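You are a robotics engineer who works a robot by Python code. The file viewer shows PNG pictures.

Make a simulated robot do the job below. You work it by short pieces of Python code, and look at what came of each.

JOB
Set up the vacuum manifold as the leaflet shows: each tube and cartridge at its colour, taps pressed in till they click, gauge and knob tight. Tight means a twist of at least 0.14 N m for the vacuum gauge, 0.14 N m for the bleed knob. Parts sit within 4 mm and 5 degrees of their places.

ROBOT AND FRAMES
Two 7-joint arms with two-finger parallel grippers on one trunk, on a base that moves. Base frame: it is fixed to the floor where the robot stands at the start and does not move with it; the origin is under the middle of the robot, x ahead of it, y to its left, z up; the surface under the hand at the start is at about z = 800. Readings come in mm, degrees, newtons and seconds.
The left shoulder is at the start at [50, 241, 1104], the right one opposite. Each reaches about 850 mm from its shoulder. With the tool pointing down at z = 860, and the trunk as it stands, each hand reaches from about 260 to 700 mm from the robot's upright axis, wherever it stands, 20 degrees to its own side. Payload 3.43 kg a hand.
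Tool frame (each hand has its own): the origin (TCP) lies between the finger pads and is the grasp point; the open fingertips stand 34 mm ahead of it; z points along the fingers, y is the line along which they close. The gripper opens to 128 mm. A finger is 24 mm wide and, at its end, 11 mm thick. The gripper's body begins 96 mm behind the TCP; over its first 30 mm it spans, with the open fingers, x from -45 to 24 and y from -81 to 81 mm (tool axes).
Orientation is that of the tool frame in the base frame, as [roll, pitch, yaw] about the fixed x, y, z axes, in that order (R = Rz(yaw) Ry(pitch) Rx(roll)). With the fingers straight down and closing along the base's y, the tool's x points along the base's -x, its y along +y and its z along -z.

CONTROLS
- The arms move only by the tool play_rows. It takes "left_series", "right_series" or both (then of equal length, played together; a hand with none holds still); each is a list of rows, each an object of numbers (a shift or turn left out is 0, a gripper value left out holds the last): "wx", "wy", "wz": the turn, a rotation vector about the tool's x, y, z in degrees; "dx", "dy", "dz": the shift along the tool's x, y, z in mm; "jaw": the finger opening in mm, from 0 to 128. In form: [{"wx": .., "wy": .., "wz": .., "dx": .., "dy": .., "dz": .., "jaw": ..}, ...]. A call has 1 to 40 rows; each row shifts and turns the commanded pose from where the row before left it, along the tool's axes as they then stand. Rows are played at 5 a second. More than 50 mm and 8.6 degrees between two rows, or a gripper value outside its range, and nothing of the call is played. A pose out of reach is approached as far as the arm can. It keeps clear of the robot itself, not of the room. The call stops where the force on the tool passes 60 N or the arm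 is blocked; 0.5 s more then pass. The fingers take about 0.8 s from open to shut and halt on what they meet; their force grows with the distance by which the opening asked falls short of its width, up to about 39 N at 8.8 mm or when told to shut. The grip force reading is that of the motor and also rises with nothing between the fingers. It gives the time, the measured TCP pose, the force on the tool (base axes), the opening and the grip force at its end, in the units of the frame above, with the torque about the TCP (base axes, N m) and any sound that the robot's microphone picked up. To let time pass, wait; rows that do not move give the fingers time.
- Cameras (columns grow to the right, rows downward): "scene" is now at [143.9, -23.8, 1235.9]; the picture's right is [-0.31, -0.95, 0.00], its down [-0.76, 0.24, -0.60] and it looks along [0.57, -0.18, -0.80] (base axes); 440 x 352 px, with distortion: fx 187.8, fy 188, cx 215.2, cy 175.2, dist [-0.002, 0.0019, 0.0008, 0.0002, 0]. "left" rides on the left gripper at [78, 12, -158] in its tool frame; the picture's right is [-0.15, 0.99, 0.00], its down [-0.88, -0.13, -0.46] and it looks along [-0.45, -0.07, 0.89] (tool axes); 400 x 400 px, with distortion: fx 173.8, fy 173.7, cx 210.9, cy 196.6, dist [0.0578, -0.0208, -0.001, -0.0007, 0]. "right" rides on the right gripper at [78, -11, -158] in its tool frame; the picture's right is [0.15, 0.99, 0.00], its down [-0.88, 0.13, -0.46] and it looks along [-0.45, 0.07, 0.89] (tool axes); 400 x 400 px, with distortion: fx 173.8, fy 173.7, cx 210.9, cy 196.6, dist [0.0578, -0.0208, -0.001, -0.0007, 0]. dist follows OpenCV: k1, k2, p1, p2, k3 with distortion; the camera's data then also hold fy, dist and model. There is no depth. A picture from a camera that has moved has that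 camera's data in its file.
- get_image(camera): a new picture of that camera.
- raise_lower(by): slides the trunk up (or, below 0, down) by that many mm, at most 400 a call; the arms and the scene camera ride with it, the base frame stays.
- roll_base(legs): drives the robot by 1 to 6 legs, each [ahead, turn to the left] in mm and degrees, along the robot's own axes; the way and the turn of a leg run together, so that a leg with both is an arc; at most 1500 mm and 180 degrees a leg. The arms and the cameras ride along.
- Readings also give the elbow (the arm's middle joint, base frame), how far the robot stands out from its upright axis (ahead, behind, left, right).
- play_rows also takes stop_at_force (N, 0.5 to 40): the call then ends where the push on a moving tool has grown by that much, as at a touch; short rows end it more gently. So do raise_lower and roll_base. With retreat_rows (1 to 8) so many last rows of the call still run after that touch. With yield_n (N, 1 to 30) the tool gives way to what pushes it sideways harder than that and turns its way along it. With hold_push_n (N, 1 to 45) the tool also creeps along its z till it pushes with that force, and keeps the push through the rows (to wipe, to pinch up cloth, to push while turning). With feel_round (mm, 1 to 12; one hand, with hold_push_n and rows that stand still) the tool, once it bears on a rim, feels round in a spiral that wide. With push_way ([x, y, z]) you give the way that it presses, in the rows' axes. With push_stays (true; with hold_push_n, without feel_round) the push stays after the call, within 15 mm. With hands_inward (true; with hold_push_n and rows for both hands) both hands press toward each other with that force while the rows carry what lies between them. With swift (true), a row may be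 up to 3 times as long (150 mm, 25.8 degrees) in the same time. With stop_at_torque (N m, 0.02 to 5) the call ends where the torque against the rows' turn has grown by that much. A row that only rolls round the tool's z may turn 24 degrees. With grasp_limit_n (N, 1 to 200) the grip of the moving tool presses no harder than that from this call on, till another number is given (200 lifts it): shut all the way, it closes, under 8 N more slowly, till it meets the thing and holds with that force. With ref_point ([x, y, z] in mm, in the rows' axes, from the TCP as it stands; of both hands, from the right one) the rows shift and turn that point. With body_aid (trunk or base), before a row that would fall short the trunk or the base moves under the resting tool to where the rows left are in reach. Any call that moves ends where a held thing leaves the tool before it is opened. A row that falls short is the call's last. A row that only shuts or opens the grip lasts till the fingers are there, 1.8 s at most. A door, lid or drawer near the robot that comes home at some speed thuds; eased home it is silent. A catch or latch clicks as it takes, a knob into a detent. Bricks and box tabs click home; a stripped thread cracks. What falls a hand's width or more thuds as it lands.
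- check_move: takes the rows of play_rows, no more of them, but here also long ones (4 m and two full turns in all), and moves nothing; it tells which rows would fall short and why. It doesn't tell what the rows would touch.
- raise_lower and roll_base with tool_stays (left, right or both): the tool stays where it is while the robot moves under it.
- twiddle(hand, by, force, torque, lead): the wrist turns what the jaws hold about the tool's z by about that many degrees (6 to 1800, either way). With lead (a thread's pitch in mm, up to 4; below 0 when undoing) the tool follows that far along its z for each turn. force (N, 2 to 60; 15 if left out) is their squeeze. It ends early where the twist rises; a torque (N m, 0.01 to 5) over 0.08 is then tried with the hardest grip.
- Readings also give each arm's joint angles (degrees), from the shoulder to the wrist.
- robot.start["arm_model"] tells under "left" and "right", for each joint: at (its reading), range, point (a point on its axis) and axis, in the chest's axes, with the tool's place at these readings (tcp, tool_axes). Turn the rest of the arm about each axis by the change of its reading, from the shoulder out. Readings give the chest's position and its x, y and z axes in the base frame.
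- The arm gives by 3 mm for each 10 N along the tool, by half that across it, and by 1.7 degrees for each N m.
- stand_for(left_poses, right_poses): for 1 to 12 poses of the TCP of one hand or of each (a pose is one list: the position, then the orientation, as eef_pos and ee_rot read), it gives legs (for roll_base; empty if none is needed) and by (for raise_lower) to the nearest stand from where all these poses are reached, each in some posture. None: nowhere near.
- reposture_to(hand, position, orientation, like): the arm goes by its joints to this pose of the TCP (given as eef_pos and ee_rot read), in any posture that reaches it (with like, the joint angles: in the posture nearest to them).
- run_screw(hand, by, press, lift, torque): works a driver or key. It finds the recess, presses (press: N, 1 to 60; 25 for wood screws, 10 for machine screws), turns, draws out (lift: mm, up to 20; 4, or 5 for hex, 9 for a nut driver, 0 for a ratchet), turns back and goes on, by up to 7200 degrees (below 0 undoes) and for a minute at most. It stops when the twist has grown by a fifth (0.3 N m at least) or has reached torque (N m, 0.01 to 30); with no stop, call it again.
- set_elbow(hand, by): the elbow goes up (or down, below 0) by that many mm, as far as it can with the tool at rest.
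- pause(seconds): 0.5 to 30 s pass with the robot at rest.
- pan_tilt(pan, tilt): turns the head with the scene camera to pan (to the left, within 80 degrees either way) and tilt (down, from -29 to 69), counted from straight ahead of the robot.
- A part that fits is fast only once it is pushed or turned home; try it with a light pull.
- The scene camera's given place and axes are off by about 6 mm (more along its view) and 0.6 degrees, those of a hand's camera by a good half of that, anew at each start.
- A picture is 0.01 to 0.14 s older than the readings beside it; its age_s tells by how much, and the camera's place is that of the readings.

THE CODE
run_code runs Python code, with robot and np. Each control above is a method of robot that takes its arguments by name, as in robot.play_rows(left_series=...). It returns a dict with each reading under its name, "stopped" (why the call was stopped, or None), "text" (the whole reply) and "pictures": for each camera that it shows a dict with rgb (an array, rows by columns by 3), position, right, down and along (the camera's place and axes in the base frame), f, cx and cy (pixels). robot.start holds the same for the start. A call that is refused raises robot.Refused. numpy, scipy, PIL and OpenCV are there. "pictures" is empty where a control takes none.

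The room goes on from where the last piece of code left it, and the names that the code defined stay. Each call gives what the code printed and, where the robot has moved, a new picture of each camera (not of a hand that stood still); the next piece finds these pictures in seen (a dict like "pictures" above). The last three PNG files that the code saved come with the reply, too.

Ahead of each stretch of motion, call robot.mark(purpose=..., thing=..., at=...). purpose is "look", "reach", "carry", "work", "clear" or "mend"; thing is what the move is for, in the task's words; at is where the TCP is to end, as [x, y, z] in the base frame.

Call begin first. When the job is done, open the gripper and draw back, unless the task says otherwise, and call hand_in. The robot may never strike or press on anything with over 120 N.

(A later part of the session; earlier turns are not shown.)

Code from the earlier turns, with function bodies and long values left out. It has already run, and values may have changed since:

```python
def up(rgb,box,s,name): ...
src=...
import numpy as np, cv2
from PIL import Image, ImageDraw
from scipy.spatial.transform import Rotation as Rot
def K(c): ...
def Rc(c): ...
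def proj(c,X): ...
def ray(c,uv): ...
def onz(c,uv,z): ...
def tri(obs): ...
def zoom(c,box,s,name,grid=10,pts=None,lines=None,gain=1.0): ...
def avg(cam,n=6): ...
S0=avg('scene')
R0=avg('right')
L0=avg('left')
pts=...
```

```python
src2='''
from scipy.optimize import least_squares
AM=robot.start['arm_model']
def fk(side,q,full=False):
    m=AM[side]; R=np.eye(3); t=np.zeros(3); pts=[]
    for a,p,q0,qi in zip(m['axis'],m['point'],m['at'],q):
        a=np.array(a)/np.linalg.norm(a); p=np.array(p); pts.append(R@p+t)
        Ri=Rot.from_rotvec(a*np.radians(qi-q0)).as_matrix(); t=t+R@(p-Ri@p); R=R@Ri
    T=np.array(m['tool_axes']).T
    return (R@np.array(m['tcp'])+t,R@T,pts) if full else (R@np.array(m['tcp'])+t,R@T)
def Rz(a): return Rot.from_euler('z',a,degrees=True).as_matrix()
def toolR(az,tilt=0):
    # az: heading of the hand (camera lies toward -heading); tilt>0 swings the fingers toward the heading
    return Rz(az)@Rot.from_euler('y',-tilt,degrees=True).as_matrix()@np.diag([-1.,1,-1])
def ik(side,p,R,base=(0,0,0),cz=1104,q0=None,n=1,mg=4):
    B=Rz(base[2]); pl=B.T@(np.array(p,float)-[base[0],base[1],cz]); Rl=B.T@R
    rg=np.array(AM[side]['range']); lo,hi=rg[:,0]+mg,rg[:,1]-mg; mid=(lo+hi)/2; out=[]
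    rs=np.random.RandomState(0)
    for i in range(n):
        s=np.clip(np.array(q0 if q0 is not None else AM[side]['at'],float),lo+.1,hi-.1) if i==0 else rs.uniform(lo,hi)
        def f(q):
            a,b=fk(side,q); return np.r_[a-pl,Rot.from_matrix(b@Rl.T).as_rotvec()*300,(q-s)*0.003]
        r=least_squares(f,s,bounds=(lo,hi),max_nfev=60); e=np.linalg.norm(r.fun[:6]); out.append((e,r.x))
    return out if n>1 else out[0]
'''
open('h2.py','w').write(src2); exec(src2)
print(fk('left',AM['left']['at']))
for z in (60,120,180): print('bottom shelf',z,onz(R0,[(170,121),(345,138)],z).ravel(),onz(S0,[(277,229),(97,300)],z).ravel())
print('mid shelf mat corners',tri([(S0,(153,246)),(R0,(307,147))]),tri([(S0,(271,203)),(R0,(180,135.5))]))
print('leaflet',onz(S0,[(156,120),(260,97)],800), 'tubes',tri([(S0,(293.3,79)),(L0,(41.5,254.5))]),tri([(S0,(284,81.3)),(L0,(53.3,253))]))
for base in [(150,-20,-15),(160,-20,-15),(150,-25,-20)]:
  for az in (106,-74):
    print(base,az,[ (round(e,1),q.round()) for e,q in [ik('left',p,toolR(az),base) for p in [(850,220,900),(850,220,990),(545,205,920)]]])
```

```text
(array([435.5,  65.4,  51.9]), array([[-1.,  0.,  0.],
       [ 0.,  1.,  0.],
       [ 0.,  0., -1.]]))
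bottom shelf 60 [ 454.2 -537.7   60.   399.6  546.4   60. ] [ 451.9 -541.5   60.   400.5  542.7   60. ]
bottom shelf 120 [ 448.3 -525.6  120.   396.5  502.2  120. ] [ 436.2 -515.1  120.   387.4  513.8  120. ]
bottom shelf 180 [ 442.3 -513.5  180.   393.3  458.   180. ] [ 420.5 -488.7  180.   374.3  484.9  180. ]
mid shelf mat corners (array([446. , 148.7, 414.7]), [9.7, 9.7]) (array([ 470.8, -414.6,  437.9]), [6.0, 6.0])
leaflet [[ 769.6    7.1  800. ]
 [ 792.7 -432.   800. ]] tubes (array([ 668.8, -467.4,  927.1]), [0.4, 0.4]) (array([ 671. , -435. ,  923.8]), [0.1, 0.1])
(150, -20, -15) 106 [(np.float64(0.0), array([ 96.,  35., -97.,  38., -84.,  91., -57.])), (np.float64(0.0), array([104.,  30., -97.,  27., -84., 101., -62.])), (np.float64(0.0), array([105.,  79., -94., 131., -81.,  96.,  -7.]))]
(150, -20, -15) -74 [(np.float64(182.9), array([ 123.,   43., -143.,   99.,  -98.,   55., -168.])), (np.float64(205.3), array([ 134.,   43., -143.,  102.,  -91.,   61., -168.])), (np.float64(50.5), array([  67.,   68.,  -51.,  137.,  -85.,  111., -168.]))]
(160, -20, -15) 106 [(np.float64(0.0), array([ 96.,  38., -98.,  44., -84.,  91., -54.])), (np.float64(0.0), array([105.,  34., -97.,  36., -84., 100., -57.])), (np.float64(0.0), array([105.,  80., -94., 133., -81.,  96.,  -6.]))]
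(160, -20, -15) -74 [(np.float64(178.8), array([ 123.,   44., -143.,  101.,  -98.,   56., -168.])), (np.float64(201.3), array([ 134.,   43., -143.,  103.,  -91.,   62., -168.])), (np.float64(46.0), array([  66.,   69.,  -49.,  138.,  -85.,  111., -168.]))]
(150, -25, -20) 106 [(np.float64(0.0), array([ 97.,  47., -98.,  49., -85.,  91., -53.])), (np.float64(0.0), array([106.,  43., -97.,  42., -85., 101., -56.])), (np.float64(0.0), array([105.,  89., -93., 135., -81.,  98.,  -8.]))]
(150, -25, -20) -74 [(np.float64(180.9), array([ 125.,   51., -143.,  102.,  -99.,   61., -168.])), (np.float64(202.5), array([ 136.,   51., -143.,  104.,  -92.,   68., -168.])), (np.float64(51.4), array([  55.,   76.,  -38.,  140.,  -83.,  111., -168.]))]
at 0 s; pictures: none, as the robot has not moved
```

```python
def show(side,name,p,R,base,cz,q0=None):
    e,q=ik(side,p,R,base,cz,q0); print(name,round(e,1),q.round()); return q
for base in [(150,-20,15),(150,-20,10),(150,-20,20)]:
    print(base); cz=1154
    T=np.array([545,205,0.]); u=np.array([-.28,.96,0])
    show('right','rack pick',(560,-140,890),toolR(-87),base,cz)
    show('right','rack hi',T+[0,0,1020],toolR(-74),base,cz)
    show('right','rack pl',T+[0,0,890],toolR(-74),base,cz)
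    show('right','lid',(690,-150,850),toolR(-87),base,cz)
    show('right','tube',(690,-480,920),toolR(3),base,cz)
    show('right','tube red',T+84*u+[0,0,1020],toolR(16),base,cz)
    show('right','tap red',T+84*u+[0,0,1000],toolR(16),base,cz)
    show('right','cart red',T+84*u+[0,0,1090],toolR(16),base,cz)
    show('right','cart red 70',T+84*u+[0,0,1090],toolR(40,70),base,cz)
    show('right','cart purple 70',T-84*u+[0,0,1050],toolR(40,70),base,cz)
    show('right','cart purple 70',T-84*u+[0,0,1050],toolR(16,70),base,cz)
    show('right','knob',T+125*u+[0,0,990],toolR(16),base,cz)
    show('right','tap3',(505,-510,880),toolR(3),base,cz)
```

```text
(150, -20, 15)
rack pick 0.0 [-46. 143.  30. 125. 107. -49. 165.]
rack hi 199.4 [-62. 143.  78. 117. 110. -63. 166.]
rack pl 221.2 [-62. 143.  62. 122. 102. -49. 167.]
lid 7.2 [-62. 143.  36.  96. 113. -53. 143.]
tube 0.0 [-32. 105.  17.  80. 105. -77.   7.]
tube red 265.5 [-62. 143.  78. 120. 110. -56.  79.]
tap red 267.2 [-62. 143.  76. 121. 109. -54.  79.]
cart red 264.3 [-62. 143.  85. 117. 113. -62.  78.]
cart red 70 191.8 [-62. 143.  75. 136.  33. -48.  97.]
cart purple 70 65.3 [-62. 143.  64. 140.  23. -59. 105.]
cart purple 70 131.8 [-62. 143.  71. 140.  36. -74. 108.]
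knob 301.5 [-62. 143.  75. 122. 108. -50.  80.]
tap3 0.0 [-60.  58.  68. 114.  77. -99.   6.]
(150, -20, 10)
rack pick 0.0 [-56. 143.  43. 120. 104. -57. 165.]
rack hi 226.6 [-62. 143.  78. 119. 110. -60. 163.]
rack pl 248.4 [-62. 143.  63. 124. 102. -47. 165.]
lid 38.2 [-62. 143.  40.  98. 111. -53. 142.]
tube 0.0 [-46. 116.  24.  76. 114. -72.   5.]
tube red 292.3 [-62. 143.  79. 122. 110. -53.  76.]
tap red 294.1 [-62. 143.  76. 123. 109. -52.  77.]
cart red 290.6 [-62. 143.  86. 119. 113. -59.  76.]
cart red 70 212.7 [-62. 143.  76. 136.  33. -43.  95.]
cart purple 70 81.7 [-62. 143.  65. 140.  21. -53. 104.]
cart purple 70 146.6 [-62. 143.  71. 140.  34. -69. 106.]
knob 328.2 [-62. 143.  76. 124. 108. -48.  78.]
tap3 0.0 [  4. 126. -46. 112. 119. -44.  -0.]
(150, -20, 20)
rack pick 0.0 [-38. 143.  19. 130. 108. -43. 166.]
rack hi 171.5 [-62. 143.  77. 115. 111. -66. 168.]
rack pl 193.4 [-62. 143.  61. 120. 104. -50. 168.]
lid 0.0 [-55. 143.  24. 100. 118. -47. 142.]
tube 0.0 [-33.  86.  37.  84.  86. -94.   8.]
tube red 238.0 [-62. 143.  77. 117. 110. -59.  81.]
tap red 239.6 [-62. 143.  75. 118. 109. -57.  81.]
cart red 237.3 [-62. 143.  85. 114. 113. -65.  81.]
cart red 70 171.2 [-62. 143.  75. 136.  33. -54.  98.]
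cart purple 70 53.7 [-62. 143.  64. 140.  24. -64. 106.]
cart purple 70 118.1 [-62. 143.  71. 140.  38. -80. 110.]
knob 273.9 [-62. 143.  74. 119. 108. -53.  83.]
tap3 0.0 [ -62.   49.   73.  115.   75. -102.    2.]
at 0 s; pictures: none, as the robot has not moved
```

```python
o=ik('right',(416,-292,1056),toolR(0),(0,0,0),1104,n=25)
for e,q in o:
    if e<1: print(q.round(), fk('right',q,True)[2][3].round())
```

```text
[-26. 135.  38. 102. 129. -86.  35.] [ 162. -453.  198.]
[ 113.   57.  -85.  102.  -72.  111. -131.] [ 220. -490.   75.]
[ 113.   57.  -85.  102.  108. -111.   49.] [ 220. -490.   75.]
[ 120.   57.  -94.  102.  -69.  107. -132.] [ 211. -490.   92.]
[ 113.   57.  -85.  102.  -72.  111. -131.] [ 220. -490.   75.]
[ -19.  143.   26.  102.  -42.   79. -151.] [ 149. -422.  232.]
[ 113.   57.  -85.  102.  -72.  111. -131.] [ 220. -490.   75.]
[ 113.   57.  -85.  102.  108. -111.   49.] [ 220. -490.   75.]
[-25. 135.  37. 102. 130. -85.  35.] [ 161. -450.  202.]
[-31. 130.  47. 102. 125. -90.  39.] [ 172. -467.  174.]
[-20. 141.  28. 102. 136. -80.  30.] [ 151. -429.  226.]
[ 127.   56. -103.  102.  -66.  103. -134.] [ 202. -489.  110.]
[ -58.  123.   83.  102.  112. -106.   47.] [ 208. -490.   98.]
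[-34. 129.  51. 102. 123. -92.  40.] [ 176. -472.  165.]
at 0 s; pictures: none, as the robot has not moved
```

```python
qN=np.array([113,57,-85,102,108,-100,49.])
for base in [(150,-20,15),(150,-20,20)]:
    print(base); cz=1154
    T=np.array([545,205,0.]); u=np.array([-.28,.96,0])
    for nm,p,R in [('rack pick',(560,-140,890),toolR(-87)),('rack pick+',(560,-140,890),toolR(93)),('rack hi',T+[0,0,1020],toolR(-74)),('rack hi+',T+[0,0,1020],toolR(106)),('rack pl',T+[0,0,890],toolR(-74)),('rack pl+',T+[0,0,890],toolR(106)),
      ('lid',(690,-150,850),toolR(-87)),('lid+',(690,-150,850),toolR(93)),('tube',(690,-480,920),toolR(3)),('tube red',T+84*u+[0,0,1020],toolR(16)),('tube red lo',T+84*u+[0,0,920],toolR(16)),('tap red',T+84*u+[0,0,1000],toolR(16)),
      ('cart red',T+84*u+[0,0,1090],toolR(16)),('cart red70',T+84*u+[0,0,1090],toolR(40,70)),('cart pur70',T-84*u+[0,0,1050],toolR(40,70)),('cart pur70',T-84*u+[0,0,1050],toolR(16,70)),('gauge',T-125*u+[0,0,990],toolR(16)),('tap3',(505,-510,880),toolR(3))]:
        show('right',nm,p,R,base,cz,qN)
```

```text
(150, -20, 15)
rack pick 0.0 [ 127.   44. -141.  125.  101.  -58.  168.]
rack pick+ 0.0 [  93.   57. -100.  125.   88.  -83.  -10.]
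rack hi 0.0 [ 116.  -11. -106.   64.  122.  -84.  159.]
rack hi+ 0.0 [103. -10. -88.  64. 102. -95. -16.]
rack pl 0.0 [ 101.  -12. -111.   68.  110.  -73.  164.]
rack pl+ 0.0 [ 91.  -9. -97.  68.  93. -84. -14.]
lid 0.0 [ 84.  49. -95.  94.  86. -82. 148.]
lid+ 0.0 [  89.   49. -101.   94.   88.  -79.  -32.]
tube 0.0 [ 98.  84. -99.  80.  91. -89.   9.]
tube red 31.0 [105. -19. -90.  55. 104. -90.  74.]
tube red lo 27.7 [ 90. -19. -90.  57.  90. -87.  75.]
tap red 29.8 [102. -19. -90.  56. 101. -90.  74.]
cart red 37.8 [114. -19. -90.  51. 113. -93.  71.]
cart red70 0.0 [107. -10. -97. 107.  33. -84. 103.]
cart pur70 0.0 [ 89.  23. -95. 137.  15. -88.  92.]
cart pur70 0.0 [ 107.    0. -105.  125.   37. -108.  122.]
gauge 0.0 [103.  14. -93.  90. 102. -90.  75.]
tap3 0.0 [  97.  119. -101.  114.   85.  -87.    8.]
(150, -20, 20)
rack pick 0.0 [  46.   58.  -46.  130.   76. -108.  168.]
rack pick+ 0.0 [  94.   65. -101.  130.   87.  -84.   -8.]
rack hi 0.0 [ 119.   -5. -110.   71.  125.  -80.  162.]
rack hi+ 0.0 [103.  -3. -88.  71. 102. -95. -11.]
rack pl 0.0 [ 106.   -7. -117.   74.  115.  -68.  166.]
rack pl+ 0.0 [ 91.  -2. -97.  74.  93. -84. -10.]
lid 0.0 [ 85.  58. -96. 100.  86. -81. 150.]
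lid+ 0.0 [  89.   57. -102.  100.   88.  -78.  -30.]
tube 0.0 [ 99.  93. -99.  84.  90. -91.   8.]
tube red 7.2 [104. -19. -90.  50. 103. -94.  74.]
tube red lo 3.2 [ 90. -19. -90.  52.  90. -90.  75.]
tap red 5.7 [102. -19. -90.  51. 101. -93.  74.]
cart red 15.1 [113. -19. -90.  46. 111. -98.  71.]
cart red70 0.0 [107.  -6. -97. 111.  33. -89. 104.]
cart pur70 2.6 [ 112.   22. -114.  140.   22.  -85.  115.]
cart pur70 0.0 [ 109.    3. -107.  128.   40. -111.  126.]
gauge 0.0 [103.  21. -93.  95. 102. -90.  78.]
tap3 0.0 [  96.  128. -100.  115.   85.  -87.    5.]
at 0 s; pictures: none, as the robot has not moved
```

```python
robot.mark(purpose='reach',thing='manifold tank',at=[850,220,1030])
r=robot.raise_lower(by=50); print(r['text'])
K1=avg('right',3); zoom(K1,(0,0,400,260),3,'a.png',grid=20)
R1=avg('right');L1=avg('left');S1=avg('scene')
zoom(L1,(0,0,400,260),3,'b.png',grid=20)
```

```text
time: 1.2
left_eef_pos: [436.2, 65.8, 1205.4]
left_ee_rot: [179.9, -0.1, 180.0]
left_force: [0.3, -0.3, 0.2]
left_moment: [-0.03, 0.03, -0.02]
left_width: 127.9
left_gripper_force: 0.0
left_joint angles: [119.3, 15.5, -78.4, 73.8, -66.0, 115.0, -113.2]
left_elbow: [311.9, 304.9, 1309.1]
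right_eef_pos: [416.4, -293.0, 1105.1]
right_ee_rot: [-180.0, 0.1, 179.9]
right_force: [-0.7, -0.7, -0.3]
right_moment: [-0.02, -0.04, -0.01]
right_width: 128.4
right_gripper_force: 0.1
right_joint angles: [-25.6, 134.7, 38.4, 102.0, 129.4, -85.8, 35.2]
right_elbow: [162.1, -454.7, 1352.4]
trunk travel left (down, up): [-325.0, 76.0]
robot x, y, heading: [2.5, 2.0, -0.1]
stands out: [481.0, 280.0, 373.0, 528.0]
chest position: [0.8, -0.1, 1153.9]
chest axes: [[1.0, 0.0, -0.0002], [0.0, 1.0, 0.0001], [0.0002, -0.0001, 1.0]]
head pan, tilt: [-17.8, 53.0]
at 1 s; pictures: scene, right, left, a.png, b.png
```

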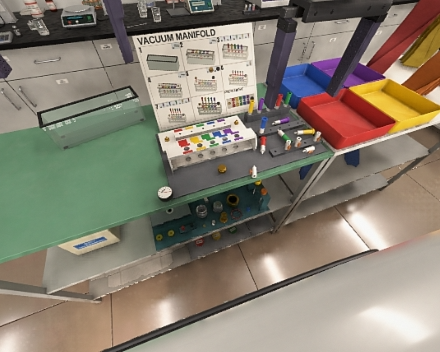

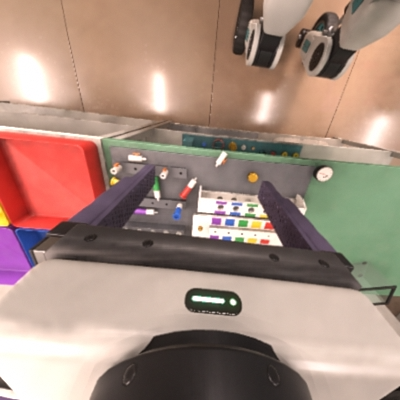

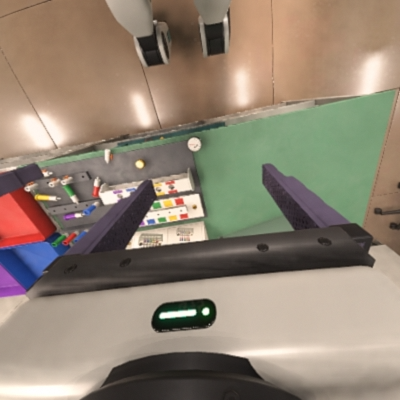

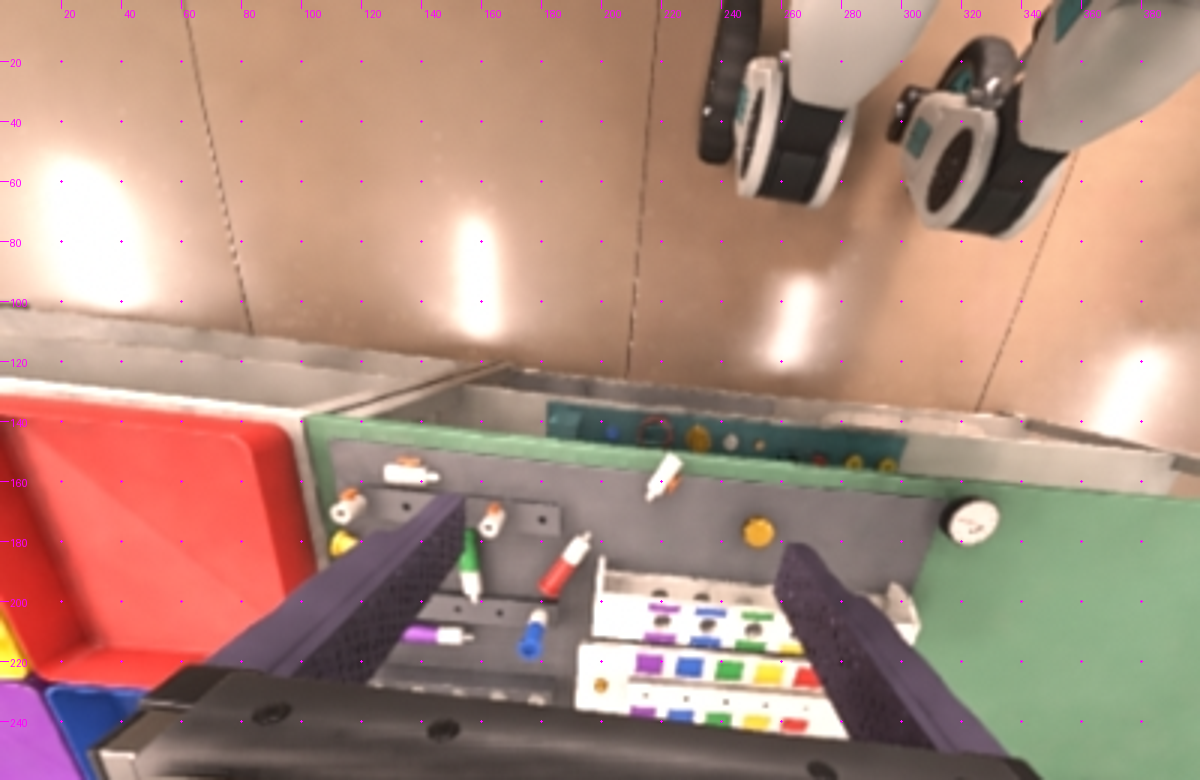

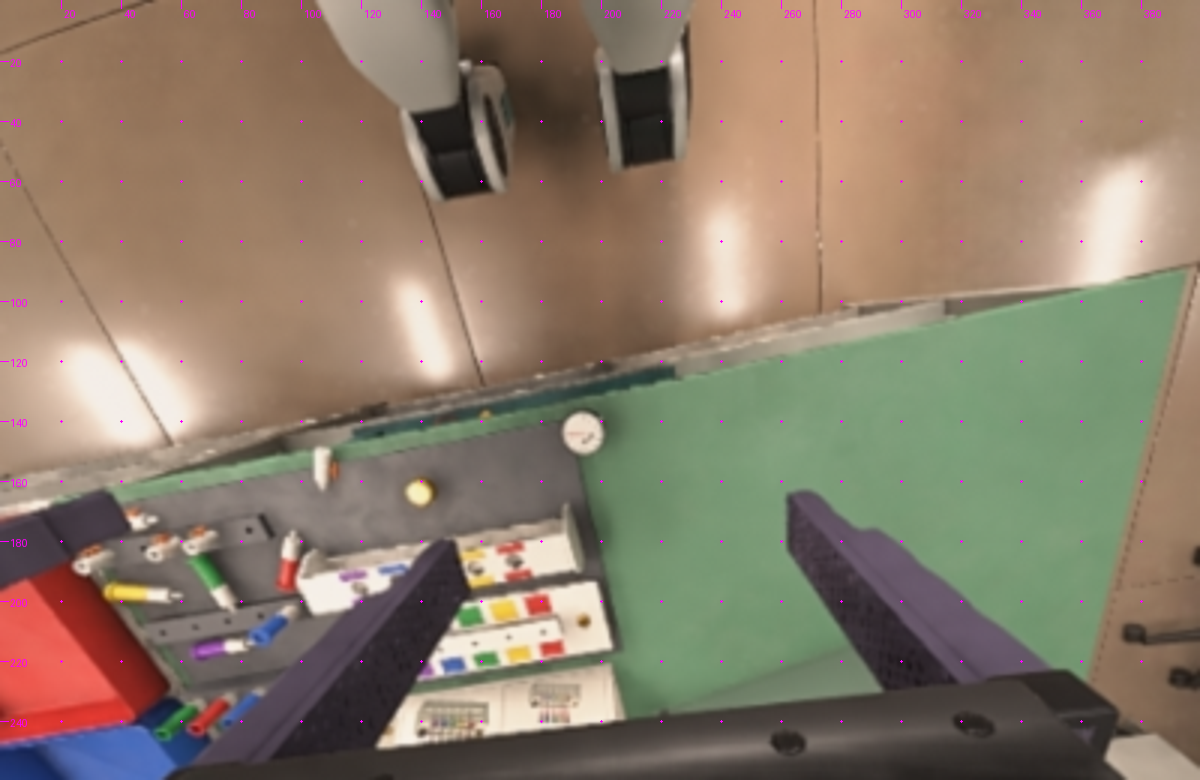

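```python
kr=tri([(R1,(262,67)),(L1,(152.5,65))]); kl=tri([(R1,(322,77.5)),(L1,(213.5,55))]); print(kr,kl)
assert kl[0][0]<215
r=robot.roll_base(legs=[[85,42],[76,-57]]); print(r['text'])
R2=avg('right');L2=avg('left');S2=avg('scene')
zoom(L2,(0,0,400,260),3,'b.png',grid=20);zoom(R2,(0,0,400,260),3,'a.png',grid=20); zoom(S2,(0,0,440,352),3,'c.png',grid=20)
```

```text
(array([ 186.9, -136.8,  471.2]), [3.9, 3.9]) (array([180.4, 114.5, 425.2]), [2.8, 2.8])
time: 10.4
left_eef_pos: [584.5, 8.8, 1205.1]
left_ee_rot: [179.9, 0.0, 166.4]
left_force: [0.3, 0.4, 0.7]
left_moment: [0.03, -0.01, 0.01]
left_width: 127.9
left_gripper_force: 0.2
left_joint angles: [119.4, 15.3, -78.3, 73.6, -66.0, 115.2, -113.3]
left_elbow: [523.2, 268.3, 1306.9]
right_eef_pos: [481.5, -333.5, 1107.5]
right_ee_rot: [-179.9, 0.0, 166.4]
right_force: [-0.2, -0.3, -0.5]
right_moment: [0.0, 0.02, -0.01]
right_width: 128.4
right_gripper_force: 0.0
right_joint angles: [-25.5, 134.8, 38.4, 102.1, 129.4, -85.8, 35.3]
right_elbow: [196.5, -432.7, 1351.0]
trunk travel left (down, up): [-325.0, 76.0]
robot x, y, heading: [147.4, 47.2, -13.5]
stands out: [481.0, 280.0, 372.0, 527.0]
chest position: [145.9, 47.5, 1153.9]
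chest axes: [[0.972, -0.2352, 0.0], [0.2352, 0.972, 0.0], [0.0, 0.0, 1.0]]
head pan, tilt: [-17.8, 53.0]
stops so far: 1
stopped in leg 2: the robot was blocked (the scanner: something stands in the base's way); the commanded pose is now the measured one
at 10 s; pictures: scene, right, left, b.png, a.png, c.png
```

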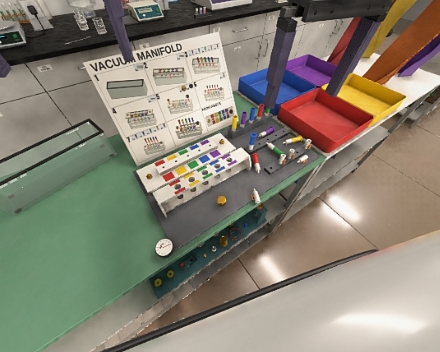

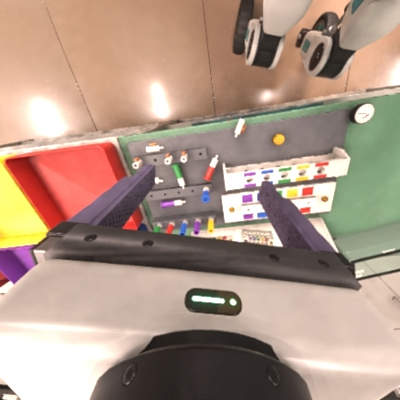

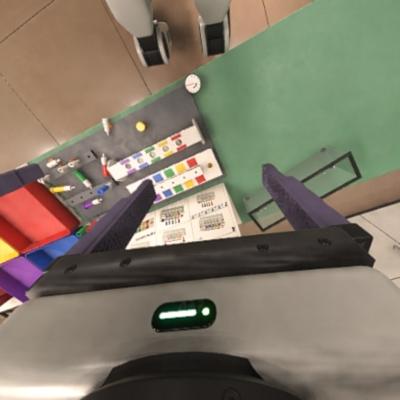

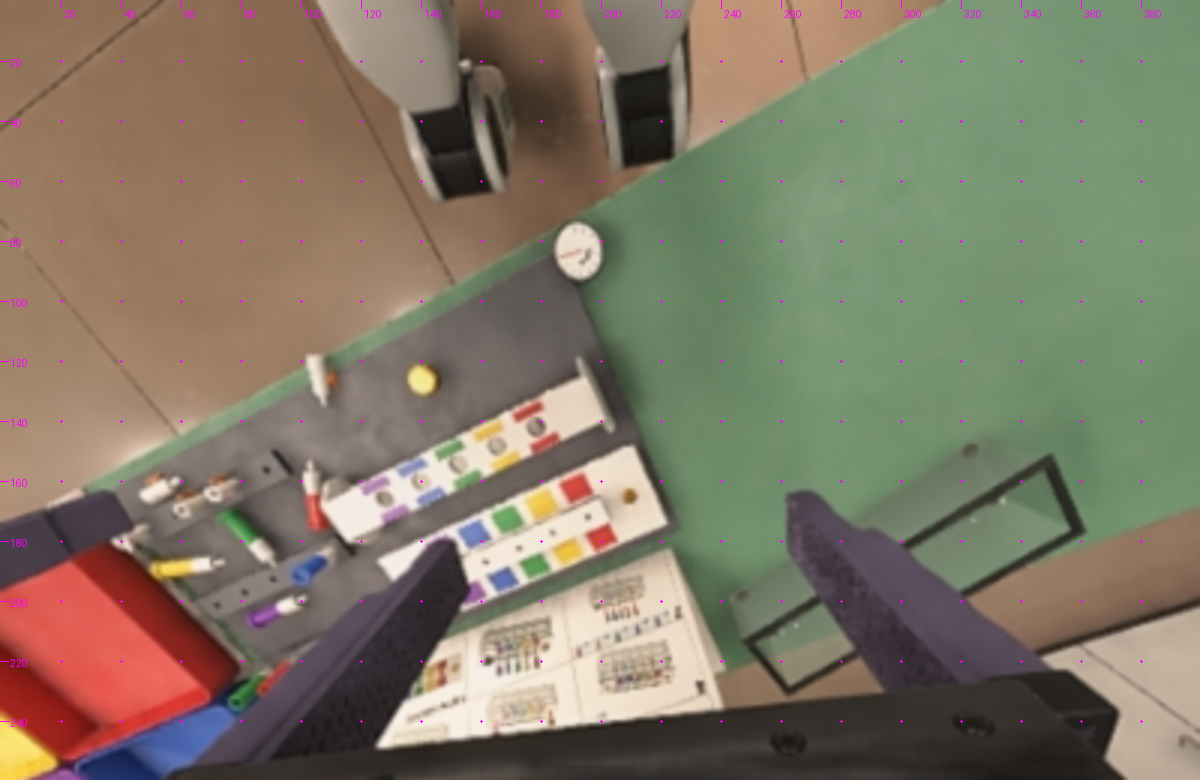

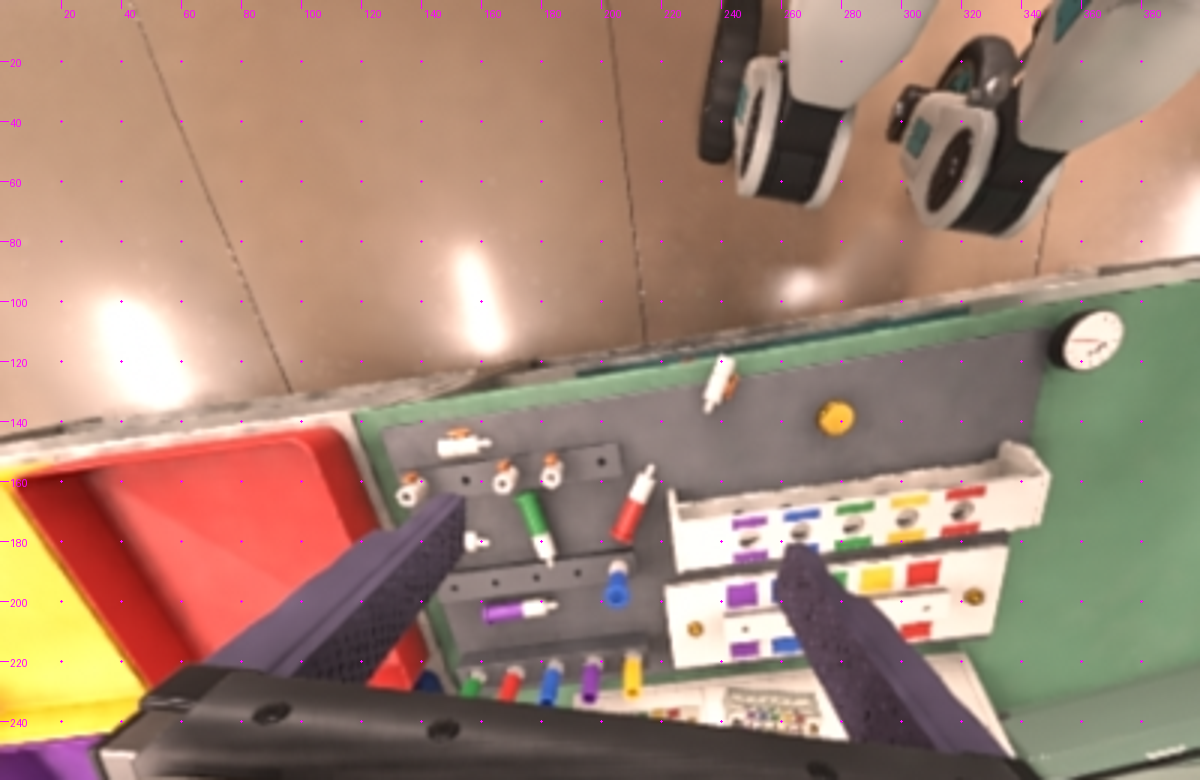

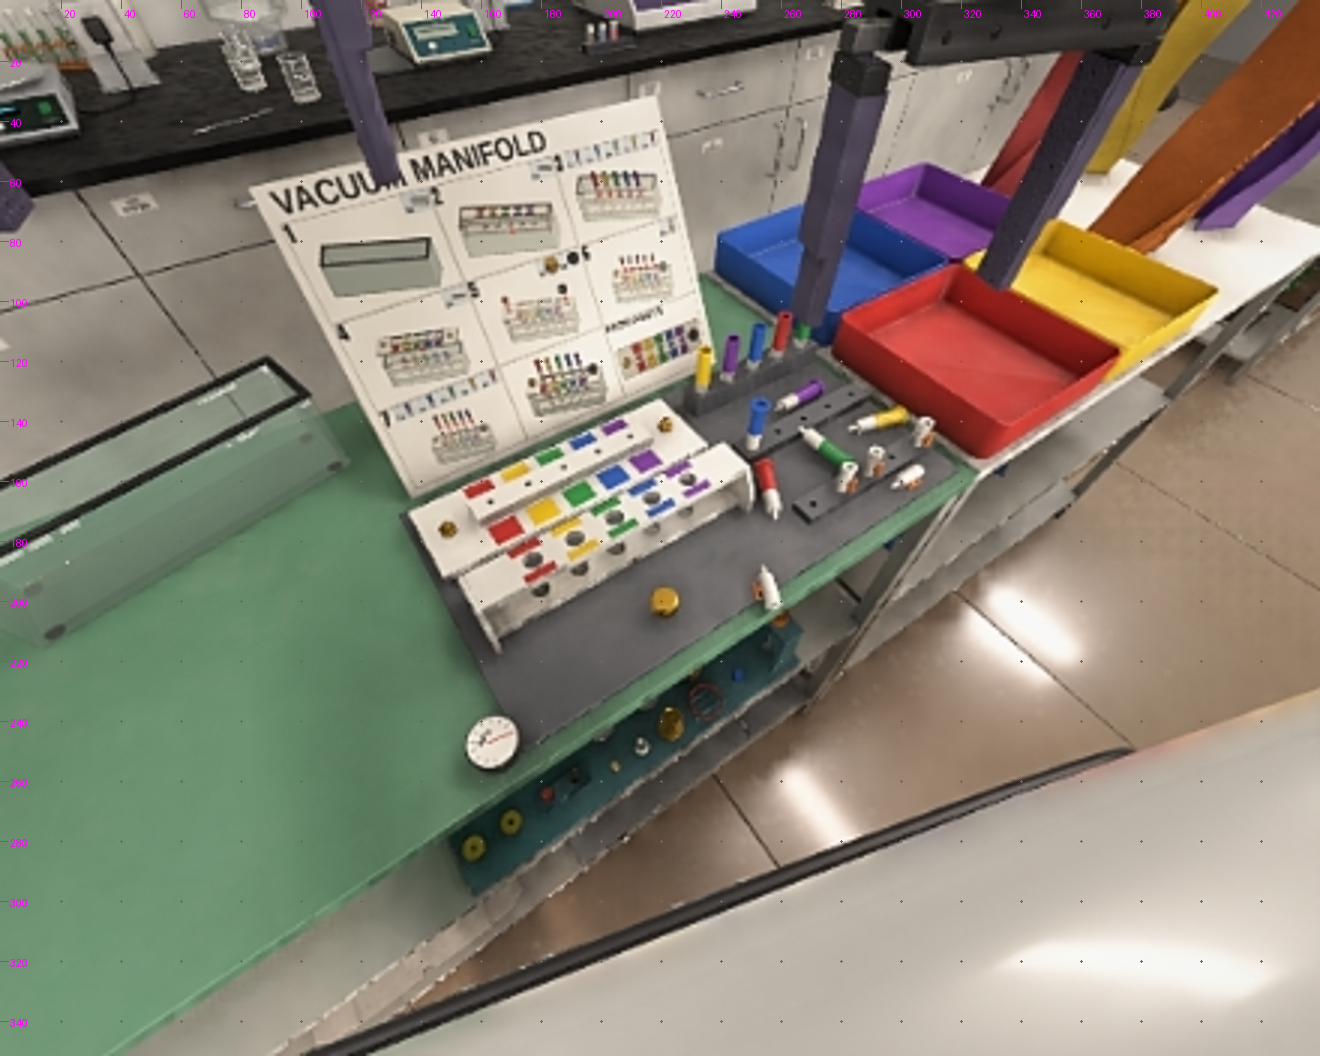

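```python
zoom(S2,(125,120,265,265),9,'a.png'); zoom(R2,(120,100,380,240),5.5,'b.png'); zoom(L2,(90,70,370,240),5,'c.png')
```

```text
at 10 s; pictures: a.png, b.png, c.png
```

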